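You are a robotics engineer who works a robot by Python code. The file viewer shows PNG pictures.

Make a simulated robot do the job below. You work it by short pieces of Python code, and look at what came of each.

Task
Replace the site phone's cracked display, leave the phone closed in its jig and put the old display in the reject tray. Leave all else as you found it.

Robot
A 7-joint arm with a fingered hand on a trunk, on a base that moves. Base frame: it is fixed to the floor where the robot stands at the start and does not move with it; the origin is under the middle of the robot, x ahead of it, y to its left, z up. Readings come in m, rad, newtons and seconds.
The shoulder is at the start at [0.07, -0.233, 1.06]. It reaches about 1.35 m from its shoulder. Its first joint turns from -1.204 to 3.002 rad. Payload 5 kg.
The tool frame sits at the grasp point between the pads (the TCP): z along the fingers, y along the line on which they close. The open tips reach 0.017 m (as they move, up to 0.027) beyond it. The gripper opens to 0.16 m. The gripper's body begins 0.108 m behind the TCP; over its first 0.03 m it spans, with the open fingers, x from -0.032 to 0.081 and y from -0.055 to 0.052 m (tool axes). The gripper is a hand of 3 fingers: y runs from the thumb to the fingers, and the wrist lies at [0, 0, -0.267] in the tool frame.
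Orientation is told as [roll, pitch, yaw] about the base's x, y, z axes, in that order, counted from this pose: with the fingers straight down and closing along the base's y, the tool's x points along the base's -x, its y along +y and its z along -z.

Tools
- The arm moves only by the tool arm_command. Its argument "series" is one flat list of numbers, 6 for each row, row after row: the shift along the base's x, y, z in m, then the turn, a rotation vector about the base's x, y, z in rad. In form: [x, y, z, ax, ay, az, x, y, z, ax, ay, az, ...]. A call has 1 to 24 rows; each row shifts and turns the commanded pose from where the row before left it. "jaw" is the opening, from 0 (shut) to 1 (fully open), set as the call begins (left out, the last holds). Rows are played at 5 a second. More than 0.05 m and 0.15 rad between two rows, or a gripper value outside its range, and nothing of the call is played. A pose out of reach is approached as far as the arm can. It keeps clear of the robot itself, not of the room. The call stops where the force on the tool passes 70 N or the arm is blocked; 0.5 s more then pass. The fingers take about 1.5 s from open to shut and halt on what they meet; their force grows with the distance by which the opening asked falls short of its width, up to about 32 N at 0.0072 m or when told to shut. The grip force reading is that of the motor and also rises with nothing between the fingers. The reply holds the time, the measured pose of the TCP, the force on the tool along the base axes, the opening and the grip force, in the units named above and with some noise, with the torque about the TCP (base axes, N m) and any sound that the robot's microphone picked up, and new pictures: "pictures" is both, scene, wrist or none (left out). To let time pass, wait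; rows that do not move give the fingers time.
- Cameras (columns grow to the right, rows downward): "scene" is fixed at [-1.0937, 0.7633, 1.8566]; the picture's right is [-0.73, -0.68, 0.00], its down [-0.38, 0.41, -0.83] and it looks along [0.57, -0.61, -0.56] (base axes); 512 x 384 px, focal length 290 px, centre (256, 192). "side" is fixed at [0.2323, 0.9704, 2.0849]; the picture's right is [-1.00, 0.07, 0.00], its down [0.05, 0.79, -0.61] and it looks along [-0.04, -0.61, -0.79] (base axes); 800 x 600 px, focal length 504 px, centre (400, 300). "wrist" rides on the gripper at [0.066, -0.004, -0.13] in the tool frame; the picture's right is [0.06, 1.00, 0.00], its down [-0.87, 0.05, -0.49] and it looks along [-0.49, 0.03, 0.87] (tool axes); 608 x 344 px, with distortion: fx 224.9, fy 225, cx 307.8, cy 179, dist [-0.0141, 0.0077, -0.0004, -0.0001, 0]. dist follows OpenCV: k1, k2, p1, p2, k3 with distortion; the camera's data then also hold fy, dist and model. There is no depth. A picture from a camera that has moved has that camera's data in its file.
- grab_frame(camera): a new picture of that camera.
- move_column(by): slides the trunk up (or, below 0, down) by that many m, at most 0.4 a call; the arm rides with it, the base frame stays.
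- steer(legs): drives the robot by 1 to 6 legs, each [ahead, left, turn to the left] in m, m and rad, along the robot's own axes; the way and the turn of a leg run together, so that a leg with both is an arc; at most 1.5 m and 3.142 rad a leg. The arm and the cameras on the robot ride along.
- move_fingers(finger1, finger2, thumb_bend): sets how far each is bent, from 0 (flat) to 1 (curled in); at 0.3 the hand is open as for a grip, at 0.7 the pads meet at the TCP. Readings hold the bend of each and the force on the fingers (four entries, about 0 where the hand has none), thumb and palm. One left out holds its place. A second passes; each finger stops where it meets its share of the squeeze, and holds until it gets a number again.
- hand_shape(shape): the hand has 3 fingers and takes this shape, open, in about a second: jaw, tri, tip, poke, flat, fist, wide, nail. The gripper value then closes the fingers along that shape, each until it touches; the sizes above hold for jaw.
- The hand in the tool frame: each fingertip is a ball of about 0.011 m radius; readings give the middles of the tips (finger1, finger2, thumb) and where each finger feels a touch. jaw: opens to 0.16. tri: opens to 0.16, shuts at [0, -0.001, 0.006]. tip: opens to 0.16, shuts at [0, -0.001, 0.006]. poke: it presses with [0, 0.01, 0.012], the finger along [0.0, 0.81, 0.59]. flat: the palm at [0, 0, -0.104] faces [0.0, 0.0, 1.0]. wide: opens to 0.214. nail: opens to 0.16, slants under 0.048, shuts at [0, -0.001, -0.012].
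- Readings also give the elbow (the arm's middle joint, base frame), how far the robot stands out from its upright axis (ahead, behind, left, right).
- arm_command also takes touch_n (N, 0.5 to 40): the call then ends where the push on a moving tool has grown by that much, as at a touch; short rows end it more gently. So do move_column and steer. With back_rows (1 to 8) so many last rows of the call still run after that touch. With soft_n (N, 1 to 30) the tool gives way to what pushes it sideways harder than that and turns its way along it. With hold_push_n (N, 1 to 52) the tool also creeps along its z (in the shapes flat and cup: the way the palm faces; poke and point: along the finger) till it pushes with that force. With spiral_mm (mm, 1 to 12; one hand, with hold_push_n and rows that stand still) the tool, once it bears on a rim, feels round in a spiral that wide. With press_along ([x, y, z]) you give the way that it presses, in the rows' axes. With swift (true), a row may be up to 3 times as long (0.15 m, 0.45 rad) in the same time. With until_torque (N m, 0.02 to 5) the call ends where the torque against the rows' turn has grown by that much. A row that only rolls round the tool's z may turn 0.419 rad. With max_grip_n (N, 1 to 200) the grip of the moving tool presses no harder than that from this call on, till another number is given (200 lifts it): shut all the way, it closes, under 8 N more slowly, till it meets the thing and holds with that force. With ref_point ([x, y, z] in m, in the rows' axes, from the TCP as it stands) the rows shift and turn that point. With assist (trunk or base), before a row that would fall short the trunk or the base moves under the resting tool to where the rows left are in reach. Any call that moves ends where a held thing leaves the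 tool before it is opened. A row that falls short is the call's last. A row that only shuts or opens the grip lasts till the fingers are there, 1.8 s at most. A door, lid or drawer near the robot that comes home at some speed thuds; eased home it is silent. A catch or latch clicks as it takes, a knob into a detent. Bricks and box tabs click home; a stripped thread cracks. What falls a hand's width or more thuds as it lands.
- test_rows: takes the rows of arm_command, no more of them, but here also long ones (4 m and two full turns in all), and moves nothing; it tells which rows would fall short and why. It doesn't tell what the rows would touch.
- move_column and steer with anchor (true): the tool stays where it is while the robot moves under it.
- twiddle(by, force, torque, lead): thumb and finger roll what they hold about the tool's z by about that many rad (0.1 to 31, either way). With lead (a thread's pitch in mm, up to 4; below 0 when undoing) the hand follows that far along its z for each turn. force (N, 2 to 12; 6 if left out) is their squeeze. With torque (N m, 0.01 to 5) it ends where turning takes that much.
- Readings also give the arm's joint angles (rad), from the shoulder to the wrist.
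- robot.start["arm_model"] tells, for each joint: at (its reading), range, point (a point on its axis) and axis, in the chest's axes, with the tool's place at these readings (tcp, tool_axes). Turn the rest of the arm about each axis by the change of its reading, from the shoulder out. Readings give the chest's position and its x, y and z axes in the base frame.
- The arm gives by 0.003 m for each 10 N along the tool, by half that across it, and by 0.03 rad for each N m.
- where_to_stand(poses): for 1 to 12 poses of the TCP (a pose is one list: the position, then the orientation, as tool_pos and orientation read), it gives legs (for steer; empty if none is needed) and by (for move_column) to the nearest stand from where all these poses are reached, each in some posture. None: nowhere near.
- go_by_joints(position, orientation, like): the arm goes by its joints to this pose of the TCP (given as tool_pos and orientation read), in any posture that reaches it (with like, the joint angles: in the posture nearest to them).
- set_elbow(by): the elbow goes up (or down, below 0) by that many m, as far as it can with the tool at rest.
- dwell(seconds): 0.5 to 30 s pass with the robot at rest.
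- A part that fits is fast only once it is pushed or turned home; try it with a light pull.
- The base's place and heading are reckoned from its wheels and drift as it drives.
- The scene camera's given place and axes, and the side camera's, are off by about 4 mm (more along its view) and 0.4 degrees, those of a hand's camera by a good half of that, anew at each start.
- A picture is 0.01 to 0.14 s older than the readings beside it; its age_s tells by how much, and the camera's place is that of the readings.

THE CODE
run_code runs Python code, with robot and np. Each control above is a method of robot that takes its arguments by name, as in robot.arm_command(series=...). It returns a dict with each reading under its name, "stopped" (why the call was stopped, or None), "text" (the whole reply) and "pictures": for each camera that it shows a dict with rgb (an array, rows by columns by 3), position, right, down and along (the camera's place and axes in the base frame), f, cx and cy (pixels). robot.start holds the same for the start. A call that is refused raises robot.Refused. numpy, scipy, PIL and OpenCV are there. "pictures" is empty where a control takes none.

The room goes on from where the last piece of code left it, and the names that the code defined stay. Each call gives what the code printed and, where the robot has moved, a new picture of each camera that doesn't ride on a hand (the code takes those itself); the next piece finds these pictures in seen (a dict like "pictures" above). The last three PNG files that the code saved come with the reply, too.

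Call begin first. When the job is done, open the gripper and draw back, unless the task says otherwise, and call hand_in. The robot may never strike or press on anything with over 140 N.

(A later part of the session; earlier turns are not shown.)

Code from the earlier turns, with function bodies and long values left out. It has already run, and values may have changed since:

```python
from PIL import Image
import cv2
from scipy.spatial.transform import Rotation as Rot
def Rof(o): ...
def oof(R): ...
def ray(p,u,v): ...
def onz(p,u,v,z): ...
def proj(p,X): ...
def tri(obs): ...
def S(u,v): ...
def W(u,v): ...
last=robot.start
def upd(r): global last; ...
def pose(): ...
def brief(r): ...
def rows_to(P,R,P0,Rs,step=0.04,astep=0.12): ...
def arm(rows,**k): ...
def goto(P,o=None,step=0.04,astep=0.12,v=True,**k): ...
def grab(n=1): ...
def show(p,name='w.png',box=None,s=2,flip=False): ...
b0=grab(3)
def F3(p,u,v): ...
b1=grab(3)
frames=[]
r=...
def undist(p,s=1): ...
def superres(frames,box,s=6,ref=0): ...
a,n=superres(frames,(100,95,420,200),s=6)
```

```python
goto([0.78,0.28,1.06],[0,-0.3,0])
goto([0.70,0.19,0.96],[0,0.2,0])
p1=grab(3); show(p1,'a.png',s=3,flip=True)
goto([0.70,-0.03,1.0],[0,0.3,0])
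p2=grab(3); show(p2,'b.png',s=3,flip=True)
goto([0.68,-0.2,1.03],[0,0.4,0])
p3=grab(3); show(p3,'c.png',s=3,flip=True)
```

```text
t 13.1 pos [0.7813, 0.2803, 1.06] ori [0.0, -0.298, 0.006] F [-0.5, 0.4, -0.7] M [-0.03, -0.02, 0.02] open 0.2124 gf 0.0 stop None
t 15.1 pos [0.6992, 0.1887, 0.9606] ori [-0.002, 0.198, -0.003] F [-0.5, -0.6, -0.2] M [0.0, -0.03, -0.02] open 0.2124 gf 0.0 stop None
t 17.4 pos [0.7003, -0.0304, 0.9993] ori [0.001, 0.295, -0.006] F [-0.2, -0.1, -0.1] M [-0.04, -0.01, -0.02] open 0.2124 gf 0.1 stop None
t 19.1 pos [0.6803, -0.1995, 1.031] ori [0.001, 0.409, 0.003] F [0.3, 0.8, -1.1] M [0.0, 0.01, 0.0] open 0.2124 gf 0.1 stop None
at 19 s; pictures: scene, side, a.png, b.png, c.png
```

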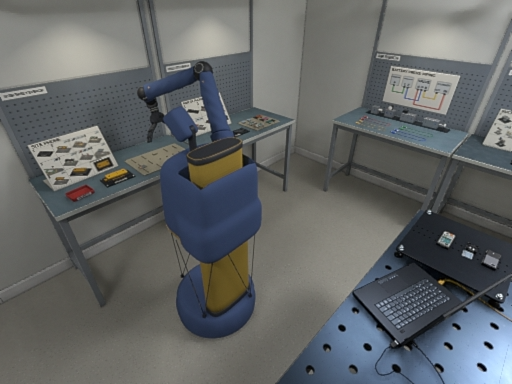

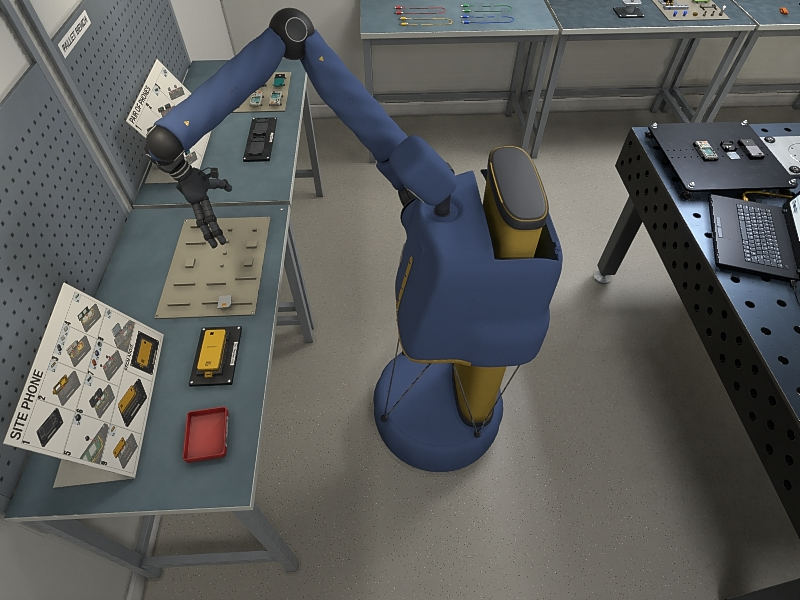

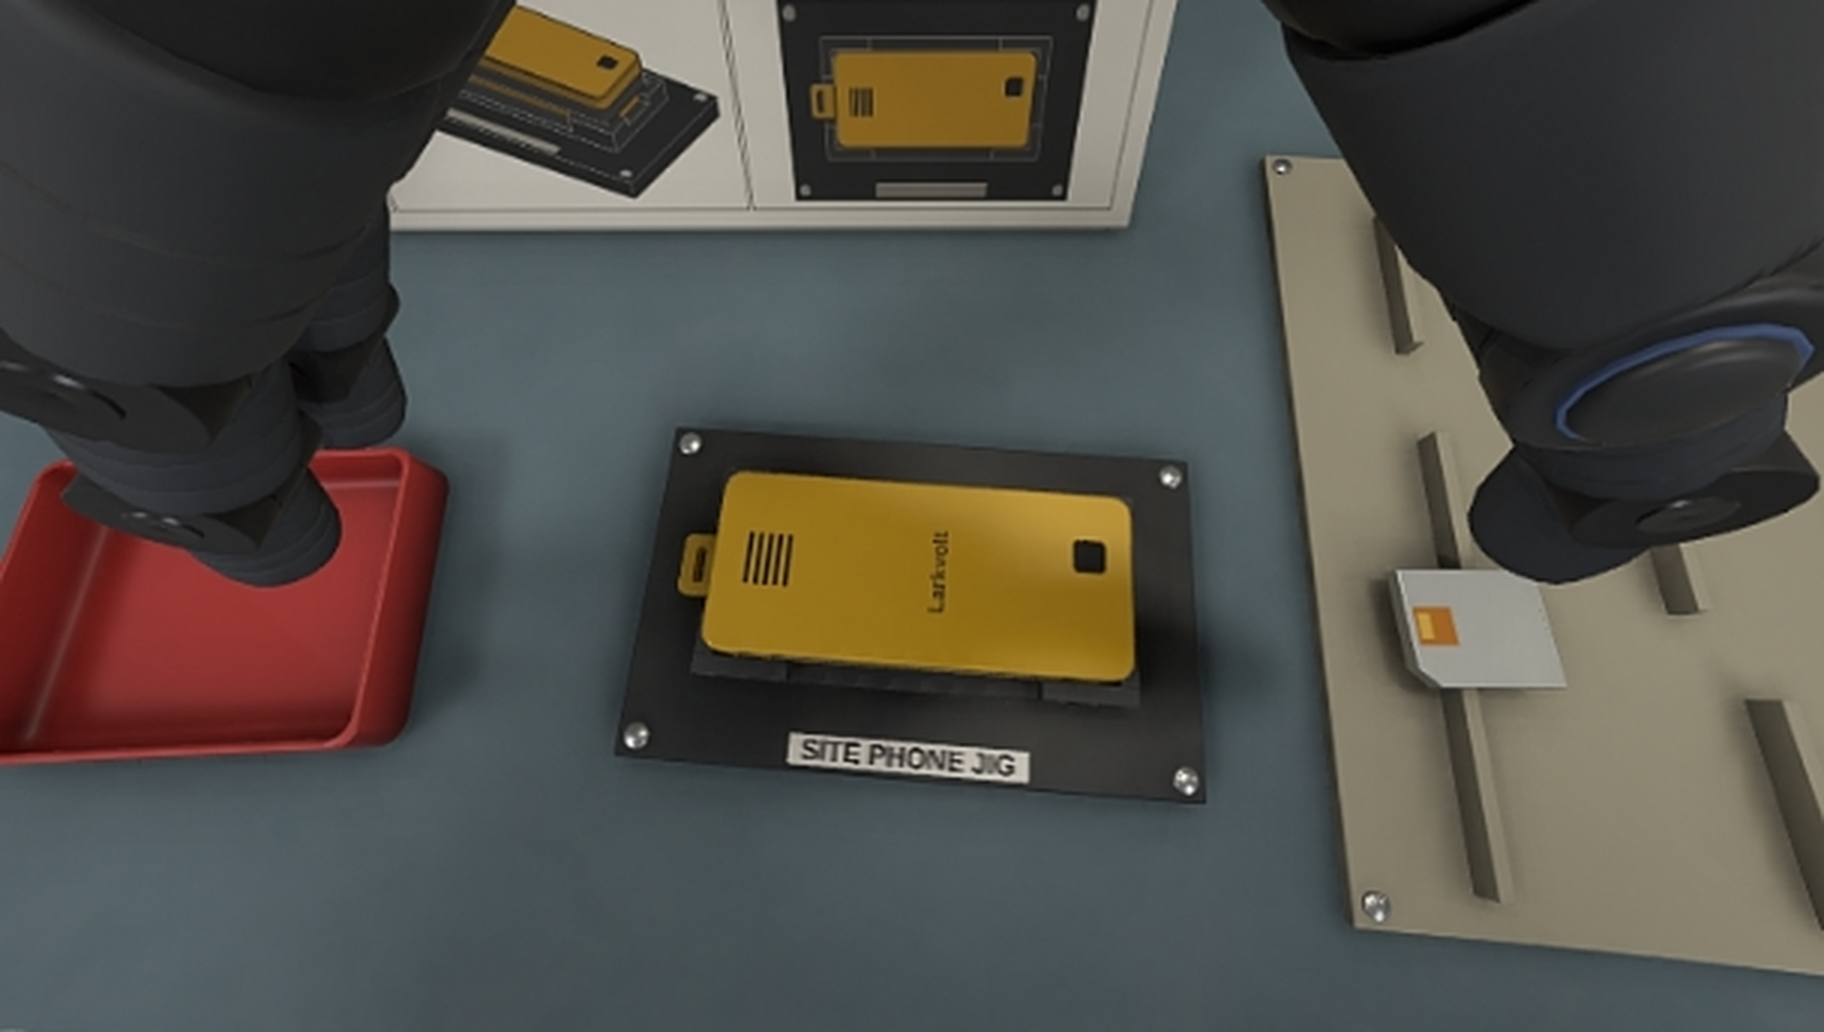

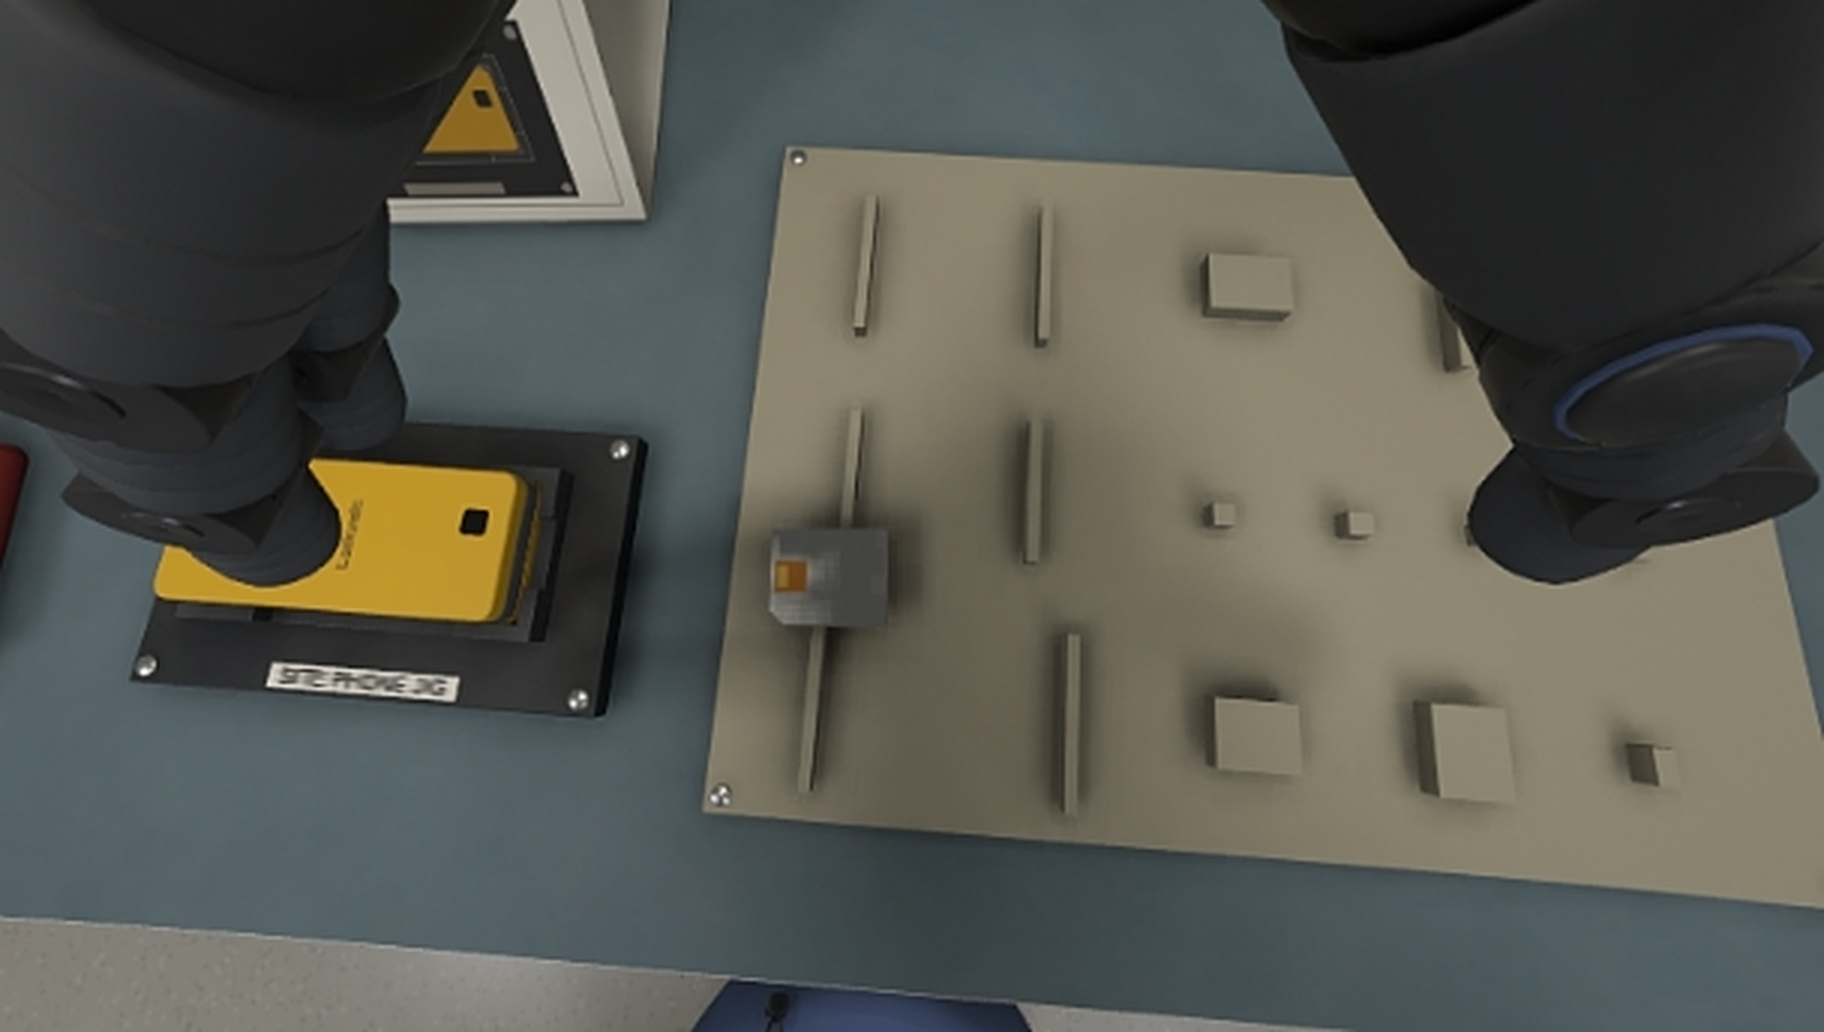

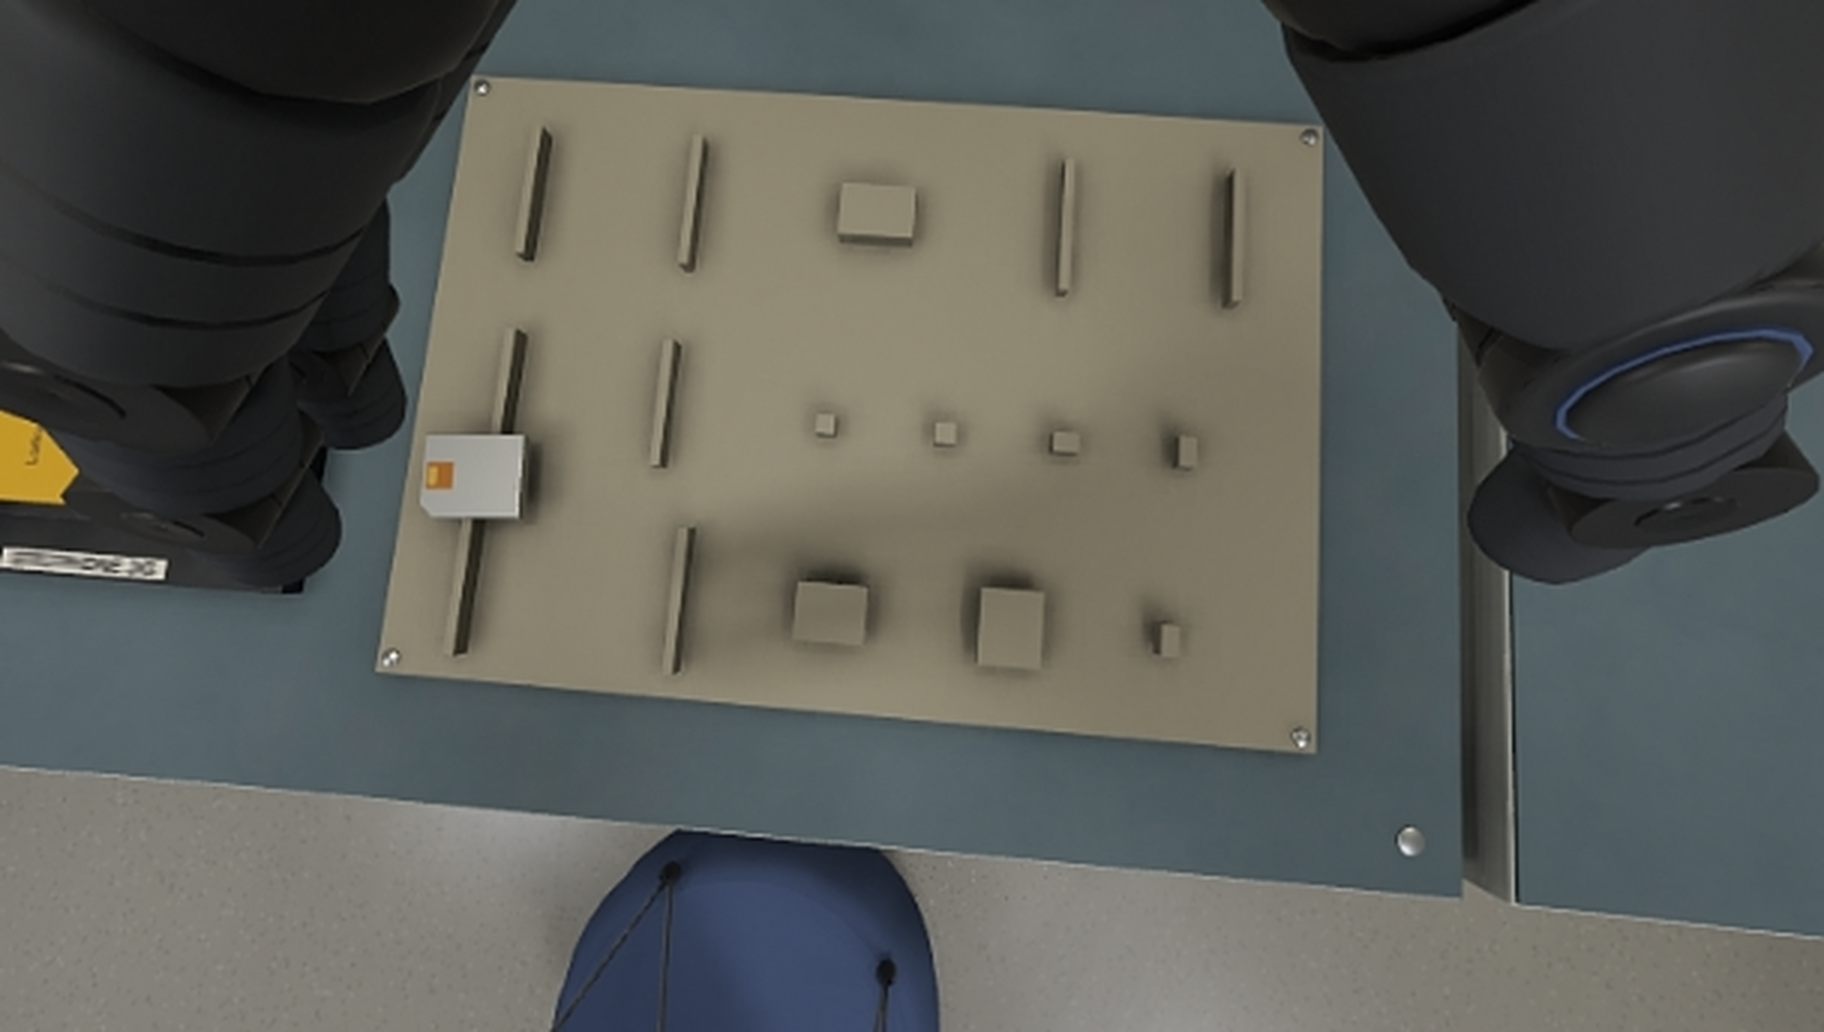

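```python
T=lambda *a: tri([F3(*x) for x in a])
print('cover window',T((p1,1089,557),(p2,474,522)))
print('jig screws',T((p1,1170,477),(p2,620,449)),T((p1,1186,781),(p2,577,700)),T((p1,636,736),(p2,146,665)))
print('mat screws',T((p1,1376,906),(p2,721,796),(p3,390,657)),T((p1,1282,166),(p2,798,158),(p3,482,89)))
print('disp',T((p1,1565,687),(p2,886,627),(p3,517,518)),T((p1,1397,570),(p2,773,530),(p3,426,435)))
print('rail',T((p2,1072,635),(p3,686,528)),T((p2,1069,812),(p3,670,673)))
rs=[upd(robot.dwell(seconds=0.5)) for i in range(8)]
print(np.std([r['tool_pos'] for r in rs],0),np.std([r['orientation'] for r in rs],0),np.std([r['contact_force'] for r in rs],0),np.std([r['joint angles'] for r in rs],0))
print(last['text'])
P,R=pose()
for yaw in(1.57,-1.57):
    rows=rows_to([0.70,0.18,1.0],Rof([0,0,0]),P,R,step=1,astep=1)+[[0,0,0,0,0,yaw]]+[[0,0,-0.11,0,0,0],[0,0,0.05,0,0,0],[0.1,-0.25,0,0,0,0],[0,-0.25,0,0,0,0],[-0.2,0,0,0,0,0],[0,0.25,0,0,0,0],[0.1,0.5,0,0,0,0]]
    print(yaw,robot.test_rows(series=sum(rows,[]))['text'])
```

```text
cover window (array([0.7094, 0.1319, 0.8981]), [0.0005, 0.0005])
jig screws (array([0.7478, 0.0942, 0.869 ]), [0.0007, 0.0007]) (array([0.6456, 0.0962, 0.8705]), [0.0001, 0.0001]) (array([0.6492, 0.2704, 0.8727]), [0.0006, 0.0006])
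mat screws (array([0.6133, 0.0382, 0.8646]), [0.0005, 0.0011, 0.001]) (array([0.8988, 0.0325, 0.8627]), [0.0011, 0.0006, 0.0011])
disp (array([ 0.6806, -0.0223,  0.878 ]), [0.0006, 0.0013, 0.0012]) (array([0.7158, 0.0245, 0.8786]), [0.0009, 0.0009, 0.0013])
rail (array([ 0.6813, -0.0965,  0.871 ]), [0.0004, 0.0004]) (array([ 0.6164, -0.0953,  0.871 ]), [0.0003, 0.0003])
[0. 0. 0.] [0. 0. 0.] [0.44   0.4603 0.2586] [0. 0. 0. 0. 0. 0. 0.]
time_s: 23.1
tool_pos: [0.6802, -0.1996, 1.031]
orientation: [0.001, 0.409, 0.003]
contact_force: [-0.7, -0.8, 0.0]
mean force: [-0.03, 0.29, -0.58]
moment: [0.0, -0.02, 0.04]
opening: 0.2124
grasp_force: 0.0
shape: wide
bend: [0.09, 0.09, 0.0]
finger forces: [0.0, 0.0, 0.1, 0.0, 0.0, 0.0]
fingertips: [[0.0154, 0.1168, -0.0109], [-0.0149, 0.1166, -0.0111], [-0.0002, -0.119, -0.0157]]
joint angles: [2.513, 0.304, -2.508, 1.667, -1.326, 1.18, 0.862]
elbow: [0.4167, -0.3778, 1.481]
trunk travel left (down, up): [-0.45, 0.49]
robot x, y, heading: [0.0037, -0.0009, -0.004]
stands out: [0.852, 0.28, 0.28, 0.478]
chest position: [0.0043, -0.0025, 1.0596]
chest axes: [[1.0, 0.0, -0.0043], [0.0, 1.0, 0.003], [0.0043, -0.003, 1.0]]
1.57 would fall short: row 9 (row 9: the arm would meet the robot's body; short by 0.055 m and 0.0 rad; the last pose is in reach with the trunk moved by 0.1 m; with assist the robot looks for a place from which the rows are in reach)
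fingertips at the last pose, as now bent (base frame): [[0.582, 0.415, 0.95], [0.582, 0.445, 0.95], [0.818, 0.43, 0.956]]
-1.57 would fall short: row 3, 4, 5, 8, 9 (row 3: joint 5, 7 at its end (1 is at the shoulder); short by 0.104 m and 0.017 rad; the last pose is in reach with the trunk moved by 0.15 m; with assist the robot looks for a place from which the rows are in reach)
fingertips at the last pose, as now bent (base frame): [[0.816, 0.445, 0.95], [0.816, 0.415, 0.95], [0.58, 0.43, 0.956]]
at 23 s; pictures: scene, side
```

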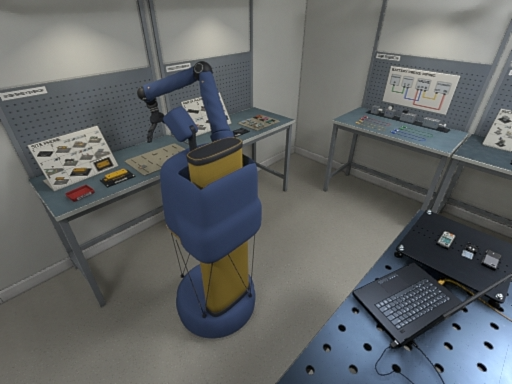

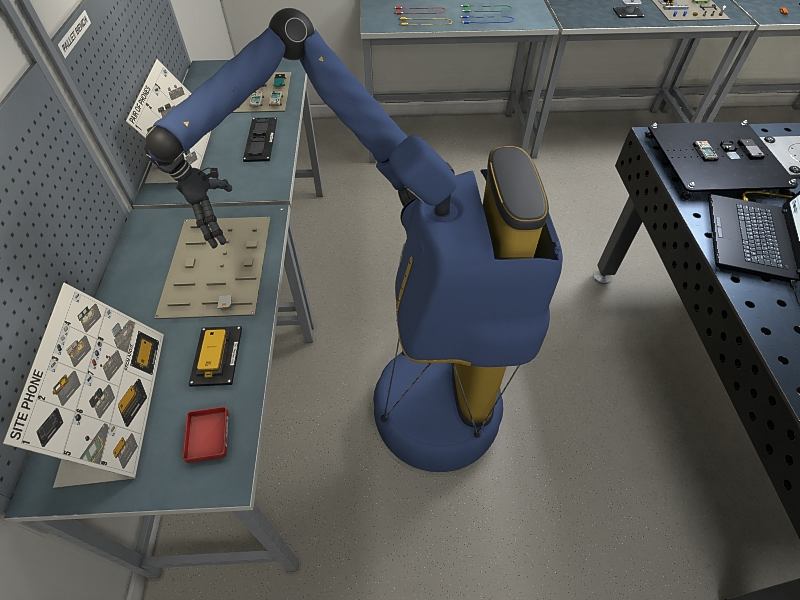

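```python
goto([0.68,-0.1,1.03],[0,0.1,0])
r=upd(robot.move_column(by=0.15,anchor=True));brief(r);print(r['joint angles'])
goto([0.66,0.18,1.0],[0,-0.3,0])
P,R=pose()
print(robot.test_rows(series=sum(rows_to([0.69,0.18,0.93],Rof([0,-0.75,0]),P,R),[]))['text'])
r=goto([0.69,0.18,0.935],[0,-0.75,0]);print(r['joint angles'],r['elbow'])
p4=grab(4); show(p4,'a.png',s=3,flip=True)
show(p4,'b.png',box=(190,60,430,200),s=7,flip=True)
```

```text
t 24.3 pos [0.6787, -0.0989, 1.0292] ori [-0.004, 0.094, 0.0] F [0.0, 0.9, 0.4] M [0.04, -0.02, 0.0] open 0.2124 gf 0.0 stop None
t 27.2 pos [0.679, -0.0992, 1.0288] ori [-0.003, 0.095, 0.0] F [0.7, -0.1, -0.1] M [-0.01, 0.02, -0.01] open 0.2124 gf 0.0 stop None
[2.325, 0.41, -2.238, 1.951, -1.042, 0.609, 1.442]
t 29.4 pos [0.6599, 0.1801, 1.0015] ori [0.001, -0.297, 0.004] F [-0.4, -0.7, 0.2] M [0.06, 0.0, -0.03] open 0.2124 gf 0.1 stop None
every row is in reach
fingertips at the last pose, as now bent (base frame): [[0.673, 0.297, 0.927], [0.694, 0.297, 0.947], [0.679, 0.061, 0.94]]
t 31.3 pos [0.6909, 0.1824, 0.9342] ori [0.005, -0.751, -0.01] F [-0.7, 0.8, 0.0] M [0.0, 0.0, 0.01] open 0.2131 gf 0.0 stop None
[2.222, -0.208, -2.149, 2.056, -1.115, -0.339, 2.222] [0.5157, -0.0872, 1.5212]
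at 31 s; pictures: scene, side, a.png, b.png
```

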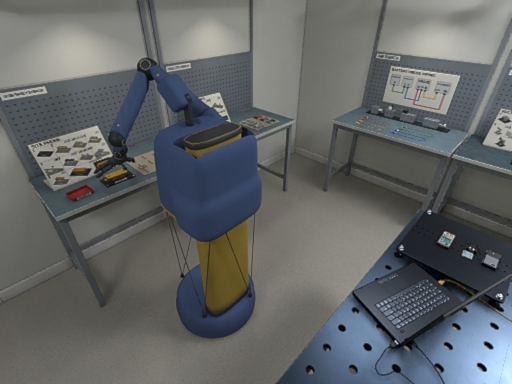

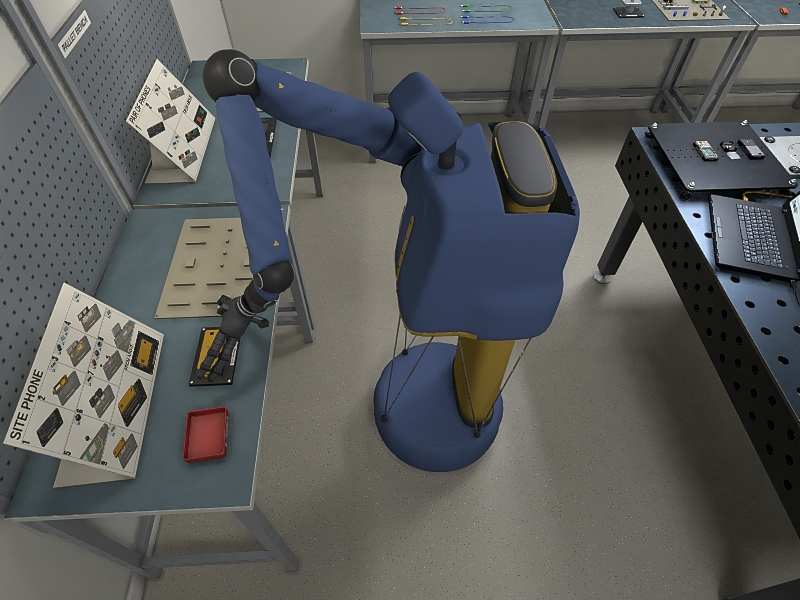

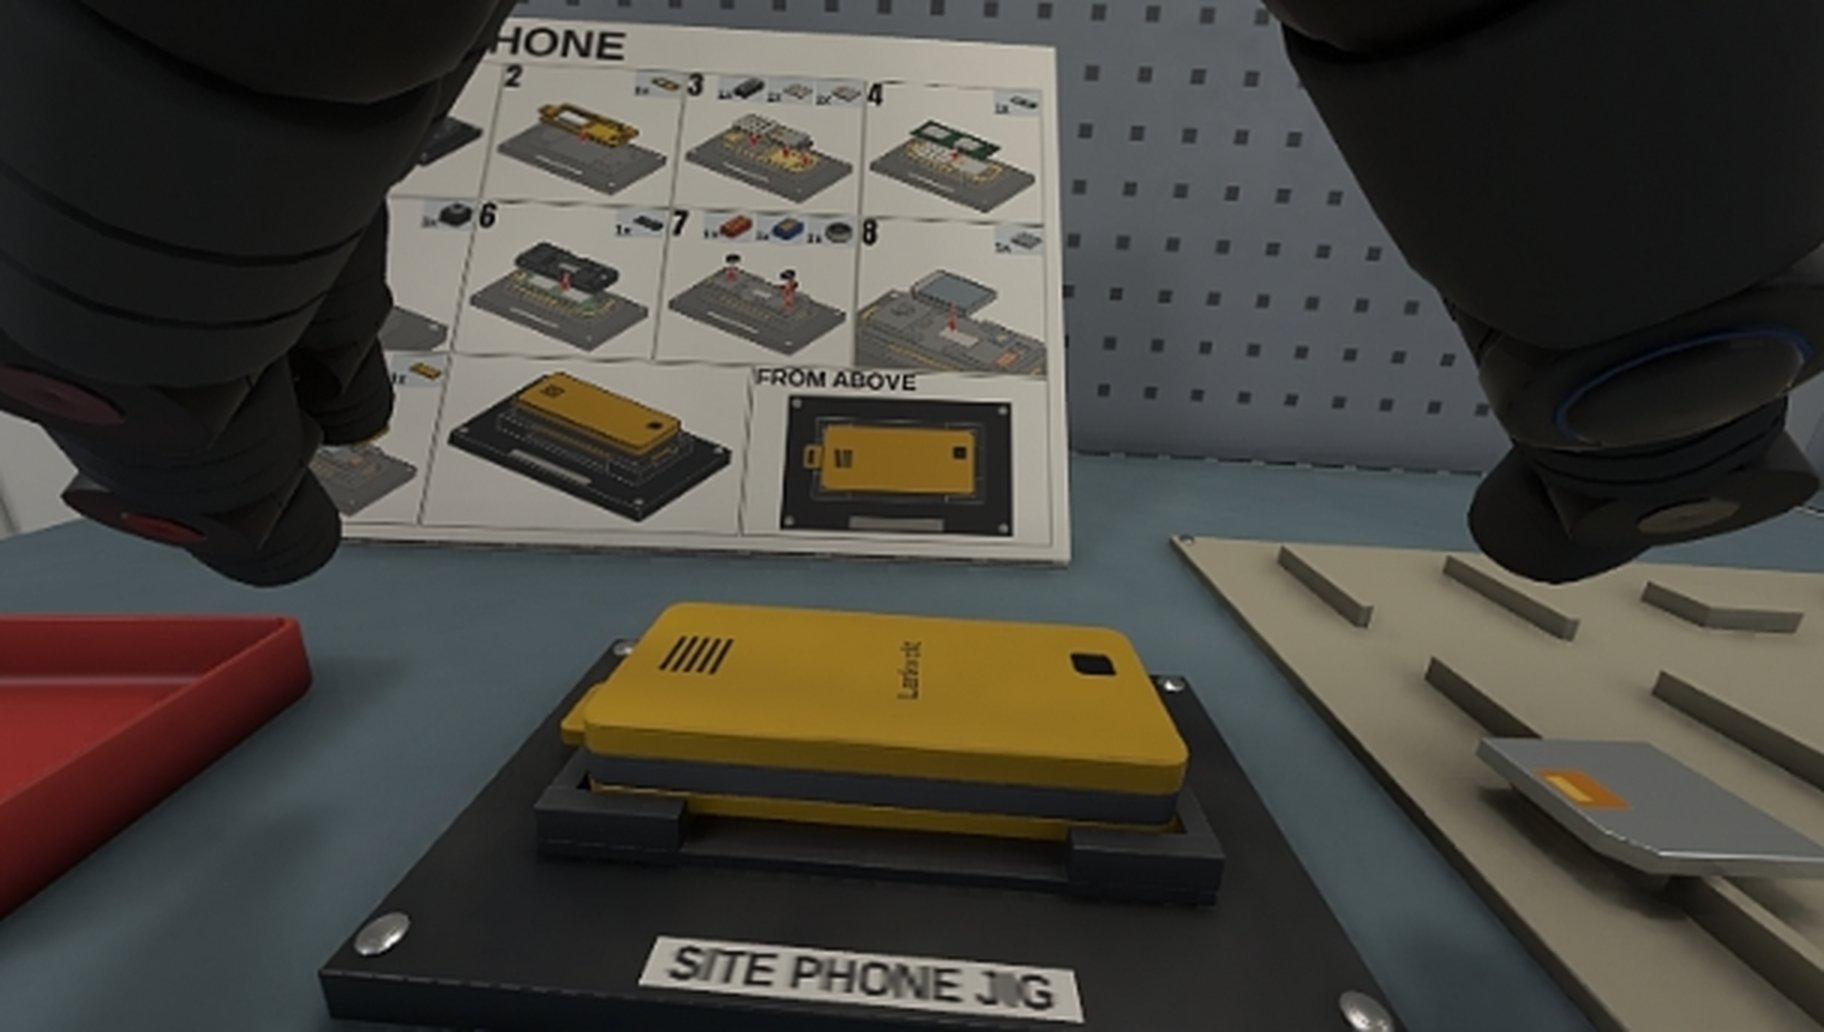

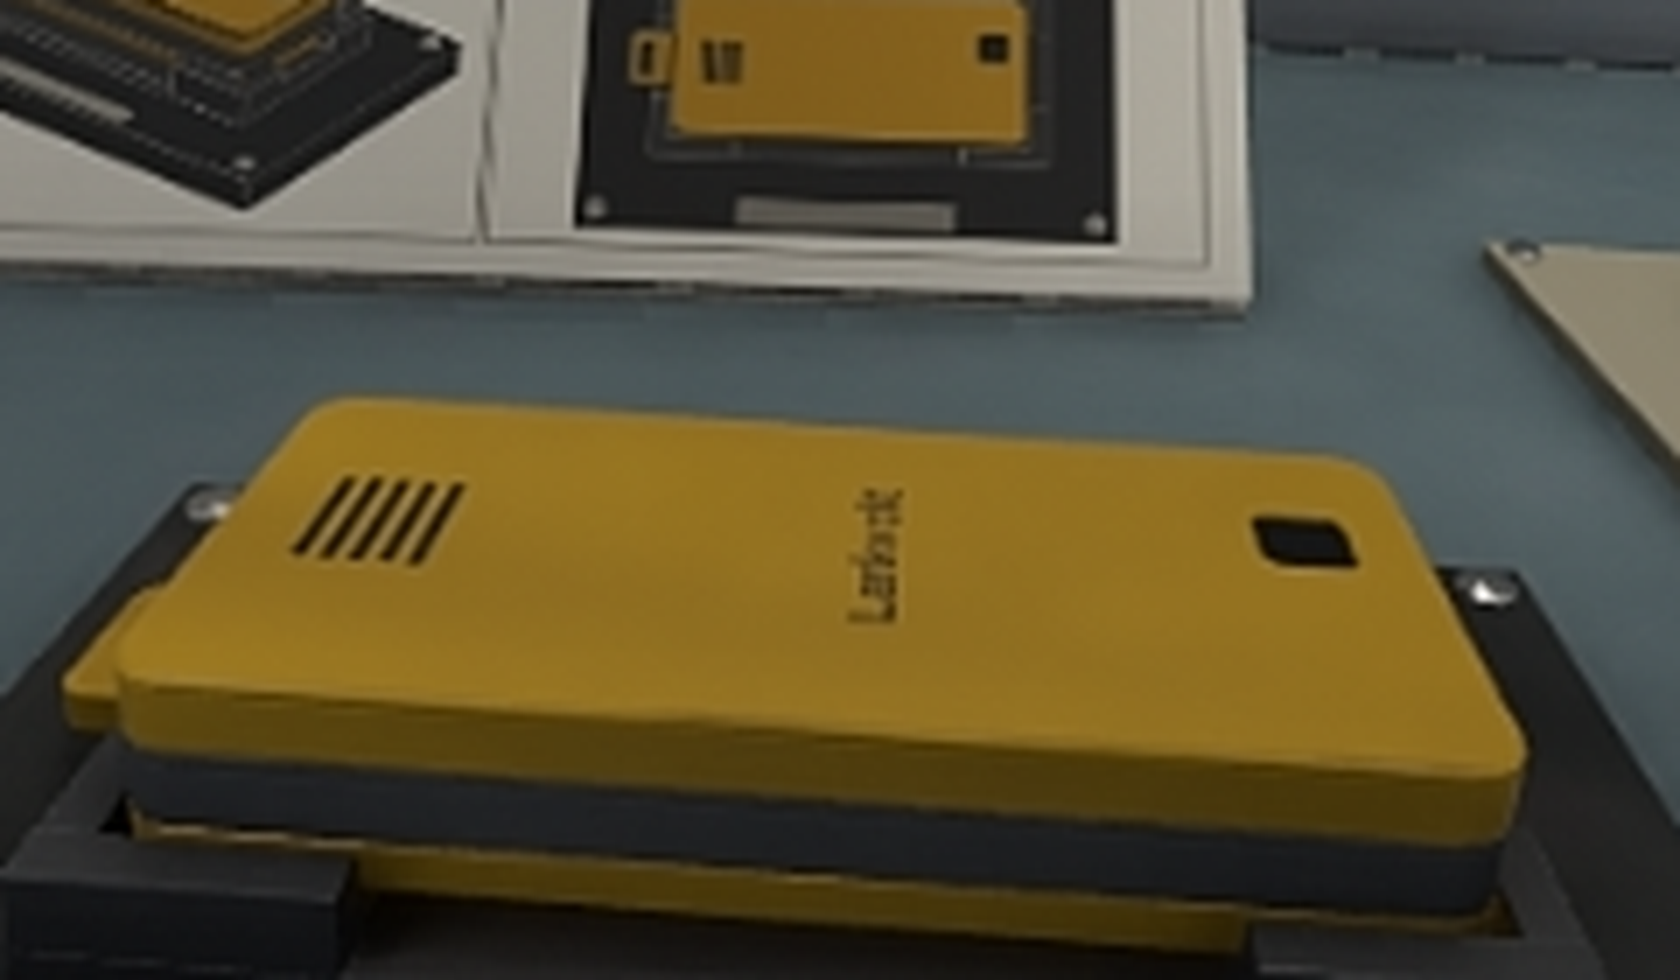

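```python
goto([0.68,0.18,0.99],[0,-0.3,0],v=False)
cal=[]
def Ryp(yaw,pitch=0,roll=0):
    return Rot.from_euler('z',yaw).as_matrix()@Rof([roll,pitch,0])
views=[((0.69,0.17,0.95),0,0,0),((0.68,0.13,0.95),0,0.45,0),((0.69,0.12,0.97),0,0.2,0.3),((0.69,0.15,0.97),0,0.2,-0.3),((0.69,0.14,0.96),-0.5,0.1,0),
 ((0.69,0.15,0.96),0.7,0.1,0),((0.69,0.16,0.95),1.57,0,0),((0.69,0.12,0.95),1.57,0.4,0),((0.69,0.16,0.97),1.57,-0.35,0),((0.69,0.14,0.98),1.57,0.1,0.25),((0.69,0.14,0.96),2.1,0.1,0),((0.69,0.08,1.0),1.57,0.2,0),((0.695,0.18,0.93),1.57,0,0)]
for P,y,pt,rl in views:
    P0,Rs=pose(); R=Ryp(y,pt,rl)
    t=robot.test_rows(series=sum(rows_to(P,R,P0,Rs,1,1),[]))['text']
    if not t.startswith('every'): print('skip',P,y,t[:150]); continue
    r=goto(P,R,v=False)
    if r['stopped']: brief(r);break
    upd(robot.dwell(seconds=0.5))
    q=grab(3); q['tp'],q['tR']=pose(); cal.append(q); print(r['tool_pos'],r['orientation'],r['joint angles'])
m=np.vstack([np.hstack([cal[min(i*3+j,len(cal)-1)]['rgb'] for j in range(3)]) for i in range(5)])
Image.fromarray(m).save('a.png')
```

```text
[0.6912, 0.1707, 0.9501] [0.003, 0.003, -0.003] [2.115, 0.017, -2.056, 1.726, -1.021, 0.466, 1.709]
[0.6802, 0.1303, 0.9496] [0.002, 0.449, 0.006] [2.042, 0.019, -2.14, 1.513, -1.096, 0.942, 1.45]
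[0.69, 0.12, 0.9708] [0.295, 0.198, 0.001] [2.018, 0.3, -1.984, 1.787, -0.894, 0.559, 1.635]
[0.6877, 0.15, 0.97] [-0.293, 0.198, 0.002] [2.171, -0.204, -2.211, 1.489, -1.227, 0.845, 1.445]
[0.6909, 0.1404, 0.9578] [-0.003, 0.103, -0.509] [2.051, 0.12, -1.983, 1.724, -1.098, 0.503, 2.128]
[0.6886, 0.1503, 0.96] [0.003, 0.096, 0.708] [2.189, -0.026, -2.162, 1.7, -0.953, 0.618, 0.986]
[0.6918, 0.1594, 0.95] [0.0, -0.001, 1.565] [2.267, -0.054, -2.265, 1.772, -0.73, 0.548, 0.25]
[0.6901, 0.1205, 0.9503] [0.003, 0.394, 1.575] [2.204, -0.216, -2.224, 1.621, -1.213, 0.642, 0.031]
[0.6905, 0.1588, 0.9694] [-0.004, -0.348, 1.569] [2.056, 0.276, -1.997, 1.885, -0.794, 0.321, 0.136]
[0.6889, 0.1392, 0.9794] [0.251, 0.097, 1.57] [2.149, -0.037, -2.149, 1.567, -1.096, 0.827, -0.028]
[0.6898, 0.1419, 0.9584] [0.004, 0.097, 2.097] [2.238, -0.038, -2.178, 1.778, -0.934, 0.501, -0.339]
[0.689, 0.0793, 1.0011] [-0.003, 0.204, 1.567] [2.272, -0.002, -2.168, 1.772, -1.1, 0.599, 0.068]
[0.6944, 0.1803, 0.9294] [0.001, 0.003, 1.575] [2.114, -0.019, -2.105, 1.709, -0.965, 0.464, 0.147]
at 62 s; pictures: scene, side, a.png
```

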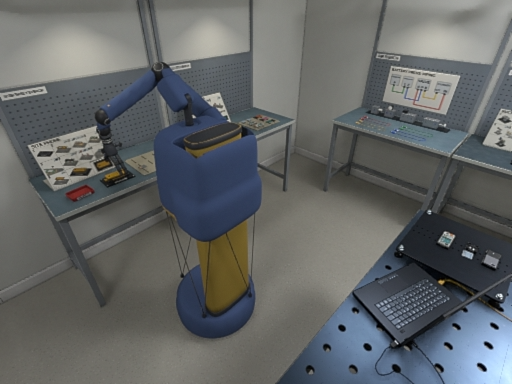

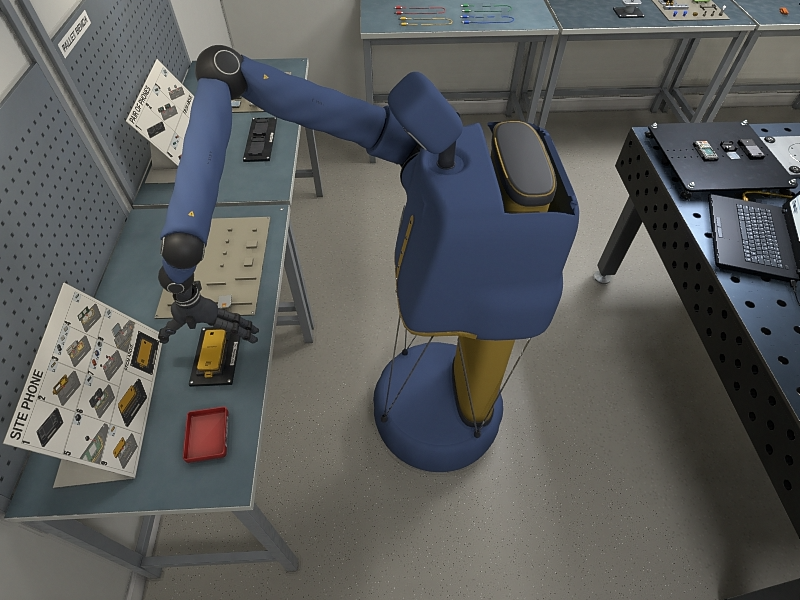

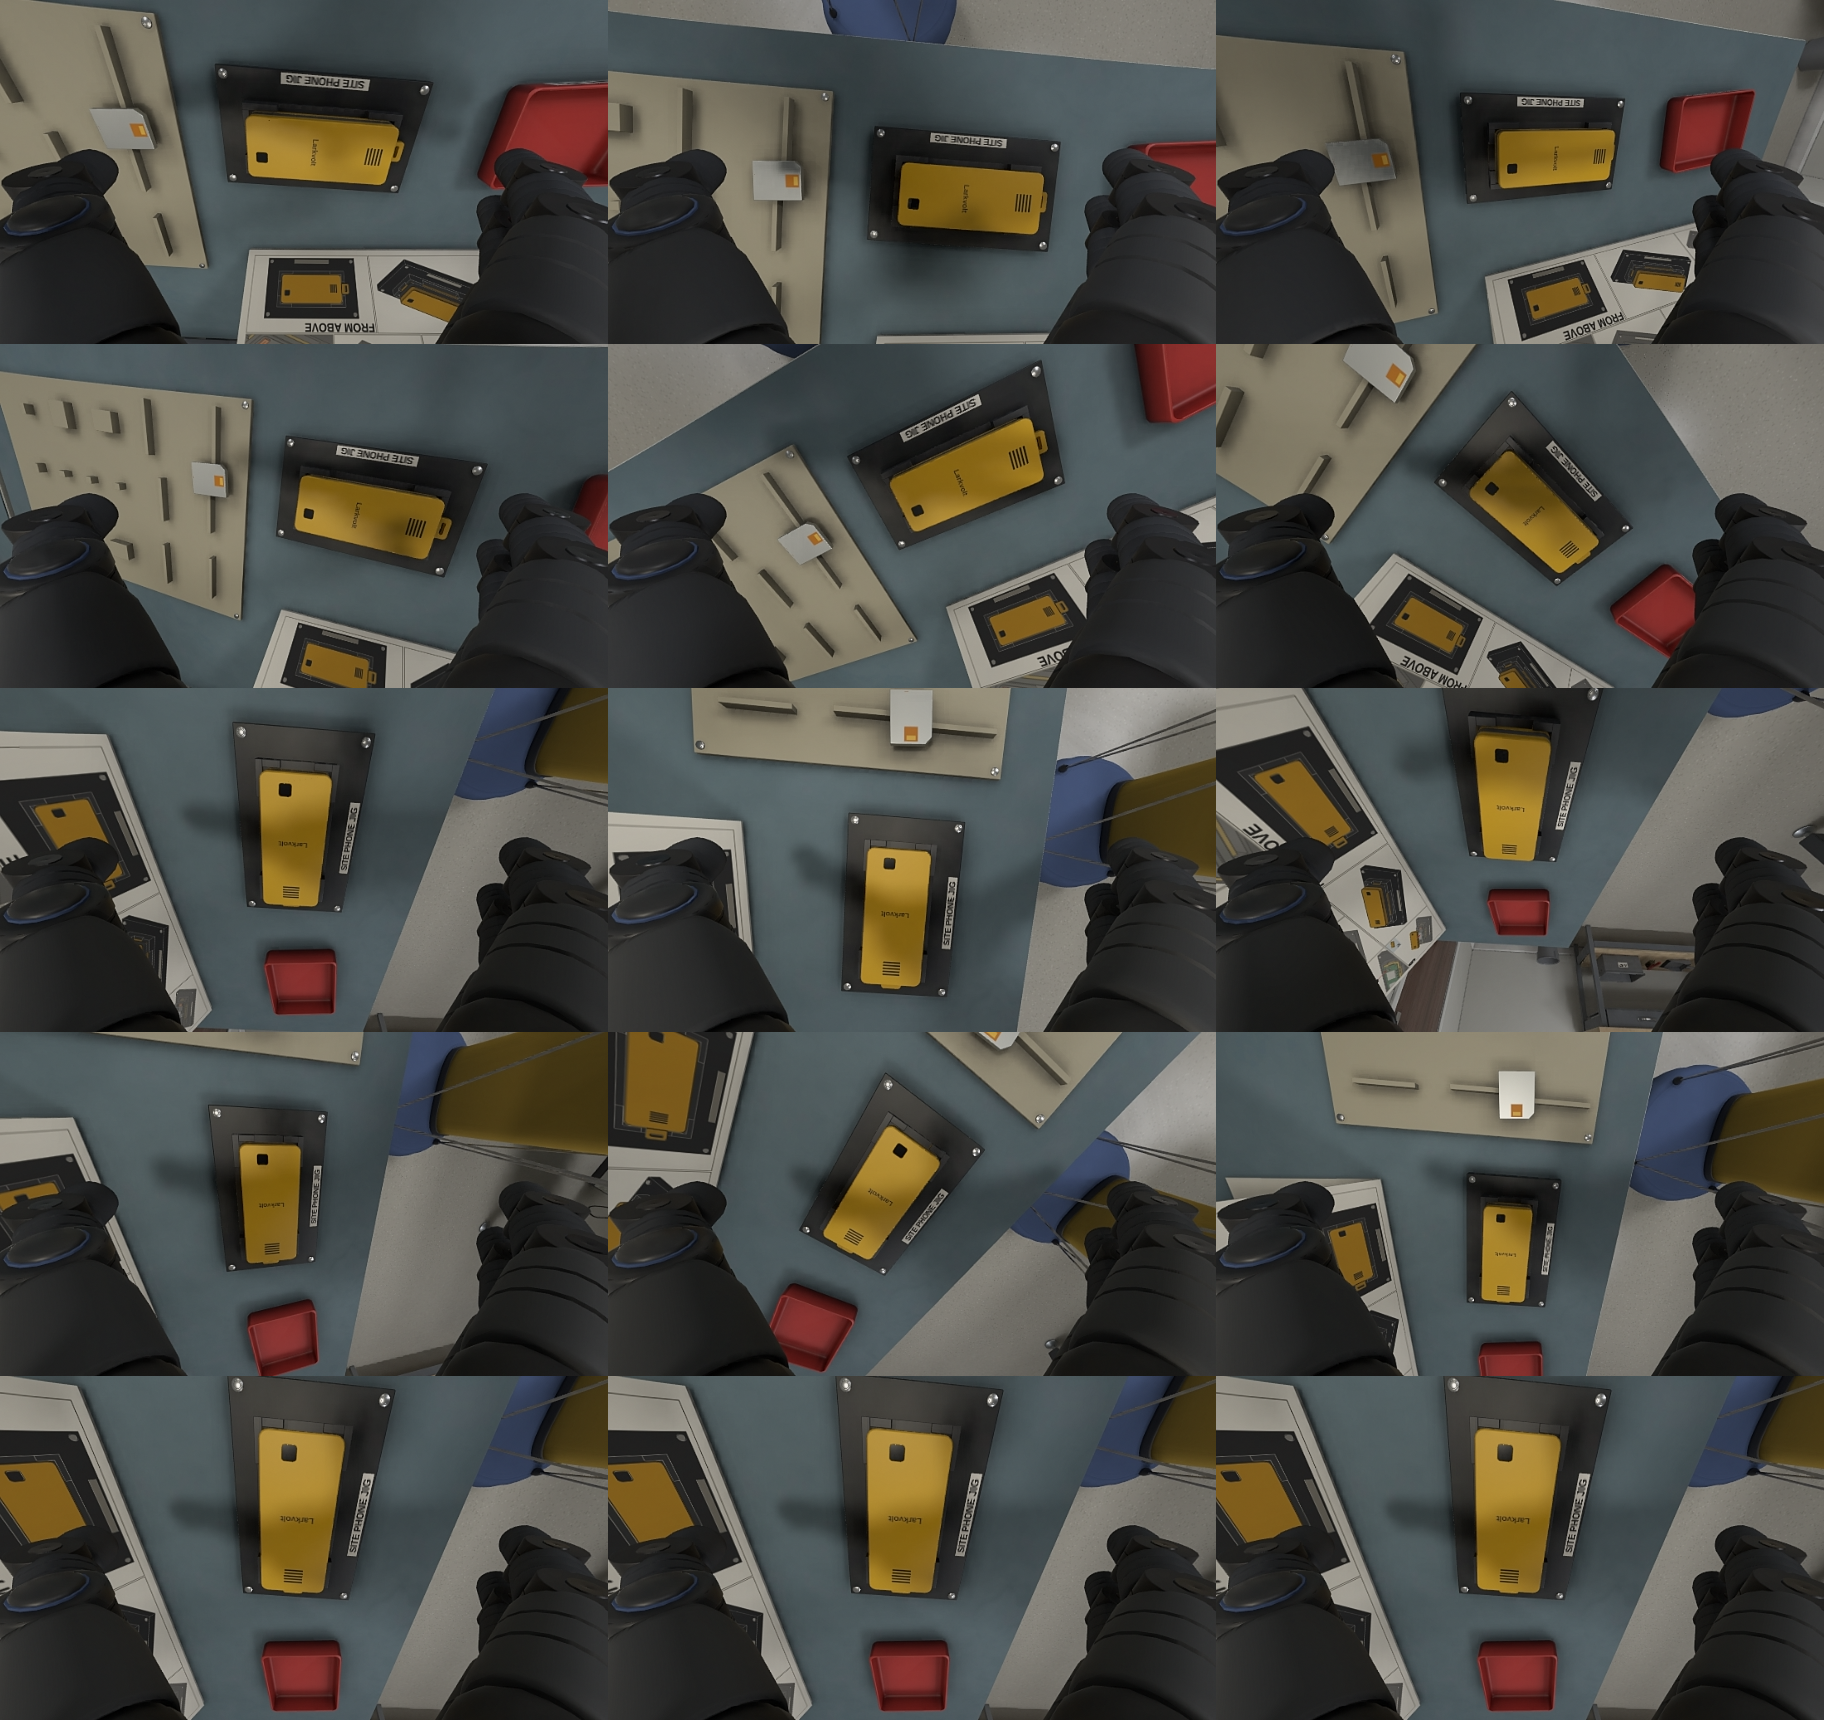

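```python
from scipy.optimize import least_squares
HE=np.zeros(6)
def corr(p,he=None):
    he=HE if he is None else he
    q=dict(p); C=np.stack([p['right'],p['down'],p['along']],1)
    U,_,Vt=np.linalg.svd(C);C=U@Vt
    q['position']=np.array(p['position'])+C@he[:3]
    C=C@Rot.from_rotvec(he[3:]).as_matrix()
    q['right'],q['down'],q['along']=C.T
    return q
def ortho(q,cx,cy,z,hx,hy,res=0.00025):
    nx=int(round(2*hx/res));ny=int(round(2*hy/res))
    xs=cx+hx-(np.arange(nx)+.5)*res; ys=cy+hy-(np.arange(ny)+.5)*res
    X,Y=np.meshgrid(xs,ys,indexing='ij')
    uv=proj(q,np.stack([X.ravel(),Y.ravel(),np.full(X.size,z)],1)).astype(np.float32).reshape(nx,ny,2)
    return cv2.remap(q['rgb'],uv[...,0],uv[...,1],cv2.INTER_CUBIC)
allv=cal+[p1,p2,p4]
q=cal[1]
feats={'win':(onz(q,913.5-608,203.5,0.898),0.008,0.008),'grille':(onz(q,1022-608,203,0.898),0.012,0.011),'txt':(onz(q,965-608,198,0.898),0.016,0.008),
 'lab1':(onz(q,998-608,142,0.870),0.009,0.014),'lab2':(onz(q,939-608,138,0.870),0.009,0.014),'or':(onz(q,792-608,181,0.878),0.009,0.0075)}
pts={k:v[0].copy() for k,v in feats.items()}
def gray(a): return cv2.cvtColor(a,cv2.COLOR_RGB2GRAY).astype(np.float32) 
res=0.0002
for it in range(3):
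    obs=[]
    for k,(X0,hx,hy) in feats.items():
        X=pts[k]; g=(lambda a:a[...,0].astype(np.float32)-a[...,2]) if k=='or' else gray
        tpl=g(ortho(corr(cal[1]),X[0],X[1],X[2],hx,hy,res))
        for i,v in enumerate(allv):
            uv=proj(corr(v),X)[0]
            if not(15<uv[0]<593 and 15<uv[1]<330): continue
            M=0.005
            im=g(ortho(corr(v),X[0],X[1],X[2],hx+M,hy+M,res))
            c=cv2.matchTemplate(im,tpl,cv2.TM_CCOEFF_NORMED);_,mx,_,(a,b)=cv2.minMaxLoc(c)
            if mx<0.75 or not(0<a<c.shape[1]-1 and 0<b<c.shape[0]-1): continue
            sa=a+.5*(c[b,a-1]-c[b,a+1])/(c[b,a-1]-2*c[b,a]+c[b,a+1]); sb=b+.5*(c[b-1,a]-c[b+1,a])/(c[b-1,a]-2*c[b,a]+c[b+1,a])
            Xo=X+np.array([M-sb*res,M-sa*res,0])
            obs.append((k,i,proj(corr(v),Xo)[0]))
    ks=list(pts)
    def f(x):
        qs=[corr(v,x[:6]) for v in allv]
        return np.concatenate([proj(qs[i],x[6+3*ks.index(k):9+3*ks.index(k)])[0]-uv for k,i,uv in obs]+[x[:3]/0.003*0.3,x[3:6]/0.005*0.3])
    x0=np.concatenate([HE]+[pts[k] for k in ks])
    sol=least_squares(f,x0,loss='soft_l1',f_scale=0.5,x_scale=0.001)
    HE=sol.x[:6].copy()
    for j,k in enumerate(ks): pts[k]=sol.x[6+3*j:9+3*j].copy()
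    print(len(obs),'rms0',np.sqrt(np.mean(f(x0)[:-6]**2)),'rms',np.sqrt(np.mean(sol.fun[:-6]**2)),HE)
print(pts)
e=sol.fun[:-6].reshape(-1,2)
for i in range(len(allv)):
    ee=np.array([e[j] for j,o in enumerate(obs) if o[1]==i]); print(i,len(ee),ee.mean(0),ee.std(0))
```

```text
74 rms0 1.8768754706962754 rms 0.4833905326976748 [ 0.0032  0.0006  0.0059  0.004  -0.0121 -0.0031]
79 rms0 0.7594194175338304 rms 0.49852479315613624 [ 0.0024 -0.      0.0065  0.0017 -0.0082 -0.0023]
79 rms0 0.6784806742632323 rms 0.49785945058889397 [ 0.0024 -0.      0.0065  0.0017 -0.0081 -0.0023]
{'win': array([0.7104, 0.1329, 0.8906]), 'grille': array([0.7049, 0.2308, 0.8909]), 'txt': array([0.7027, 0.1782, 0.8922]), 'lab1': array([0.649 , 0.216 , 0.8612]), 'lab2': array([0.6483, 0.1556, 0.8615]), 'or': array([0.6972, 0.0153, 0.8711])}
0 5 [0.0004 0.1731] [0.1041 0.075 ]
1 6 [0.5686 0.0123] [0.1338 0.3089]
2 5 [0.7417 0.4235] [0.2037 0.1585]
3 5 [0.1124 0.5147] [0.1644 0.1407]
4 5 [-1.003  -0.5888] [0.1974 0.125 ]
5 5 [-0.4525 -0.3006] [0.0612 0.0791]
6 5 [0.3961 0.277 ] [0.1713 0.1683]
7 6 [0.1987 0.016 ] [0.2394 0.1712]
8 5 [-0.8125 -0.6437] [0.2754 0.1847]
9 5 [-0.5659 -0.1611] [0.1549 0.1154]
10 4 [0.6693 0.9126] [0.0805 0.2012]
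11 5 [-0.5582 -0.1351] [0.1242 0.1277]
12 4 [0.4016 0.2154] [0.1239 0.1709]
13 6 [-0.1324 -0.324 ] [0.2506 0.1722]
14 4 [-0.3441 -0.0913] [0.2832 0.0702]
15 4 [0.3322 0.0974] [0.5201 0.2567]
at 62 s; pictures: none, as the robot has not moved
```

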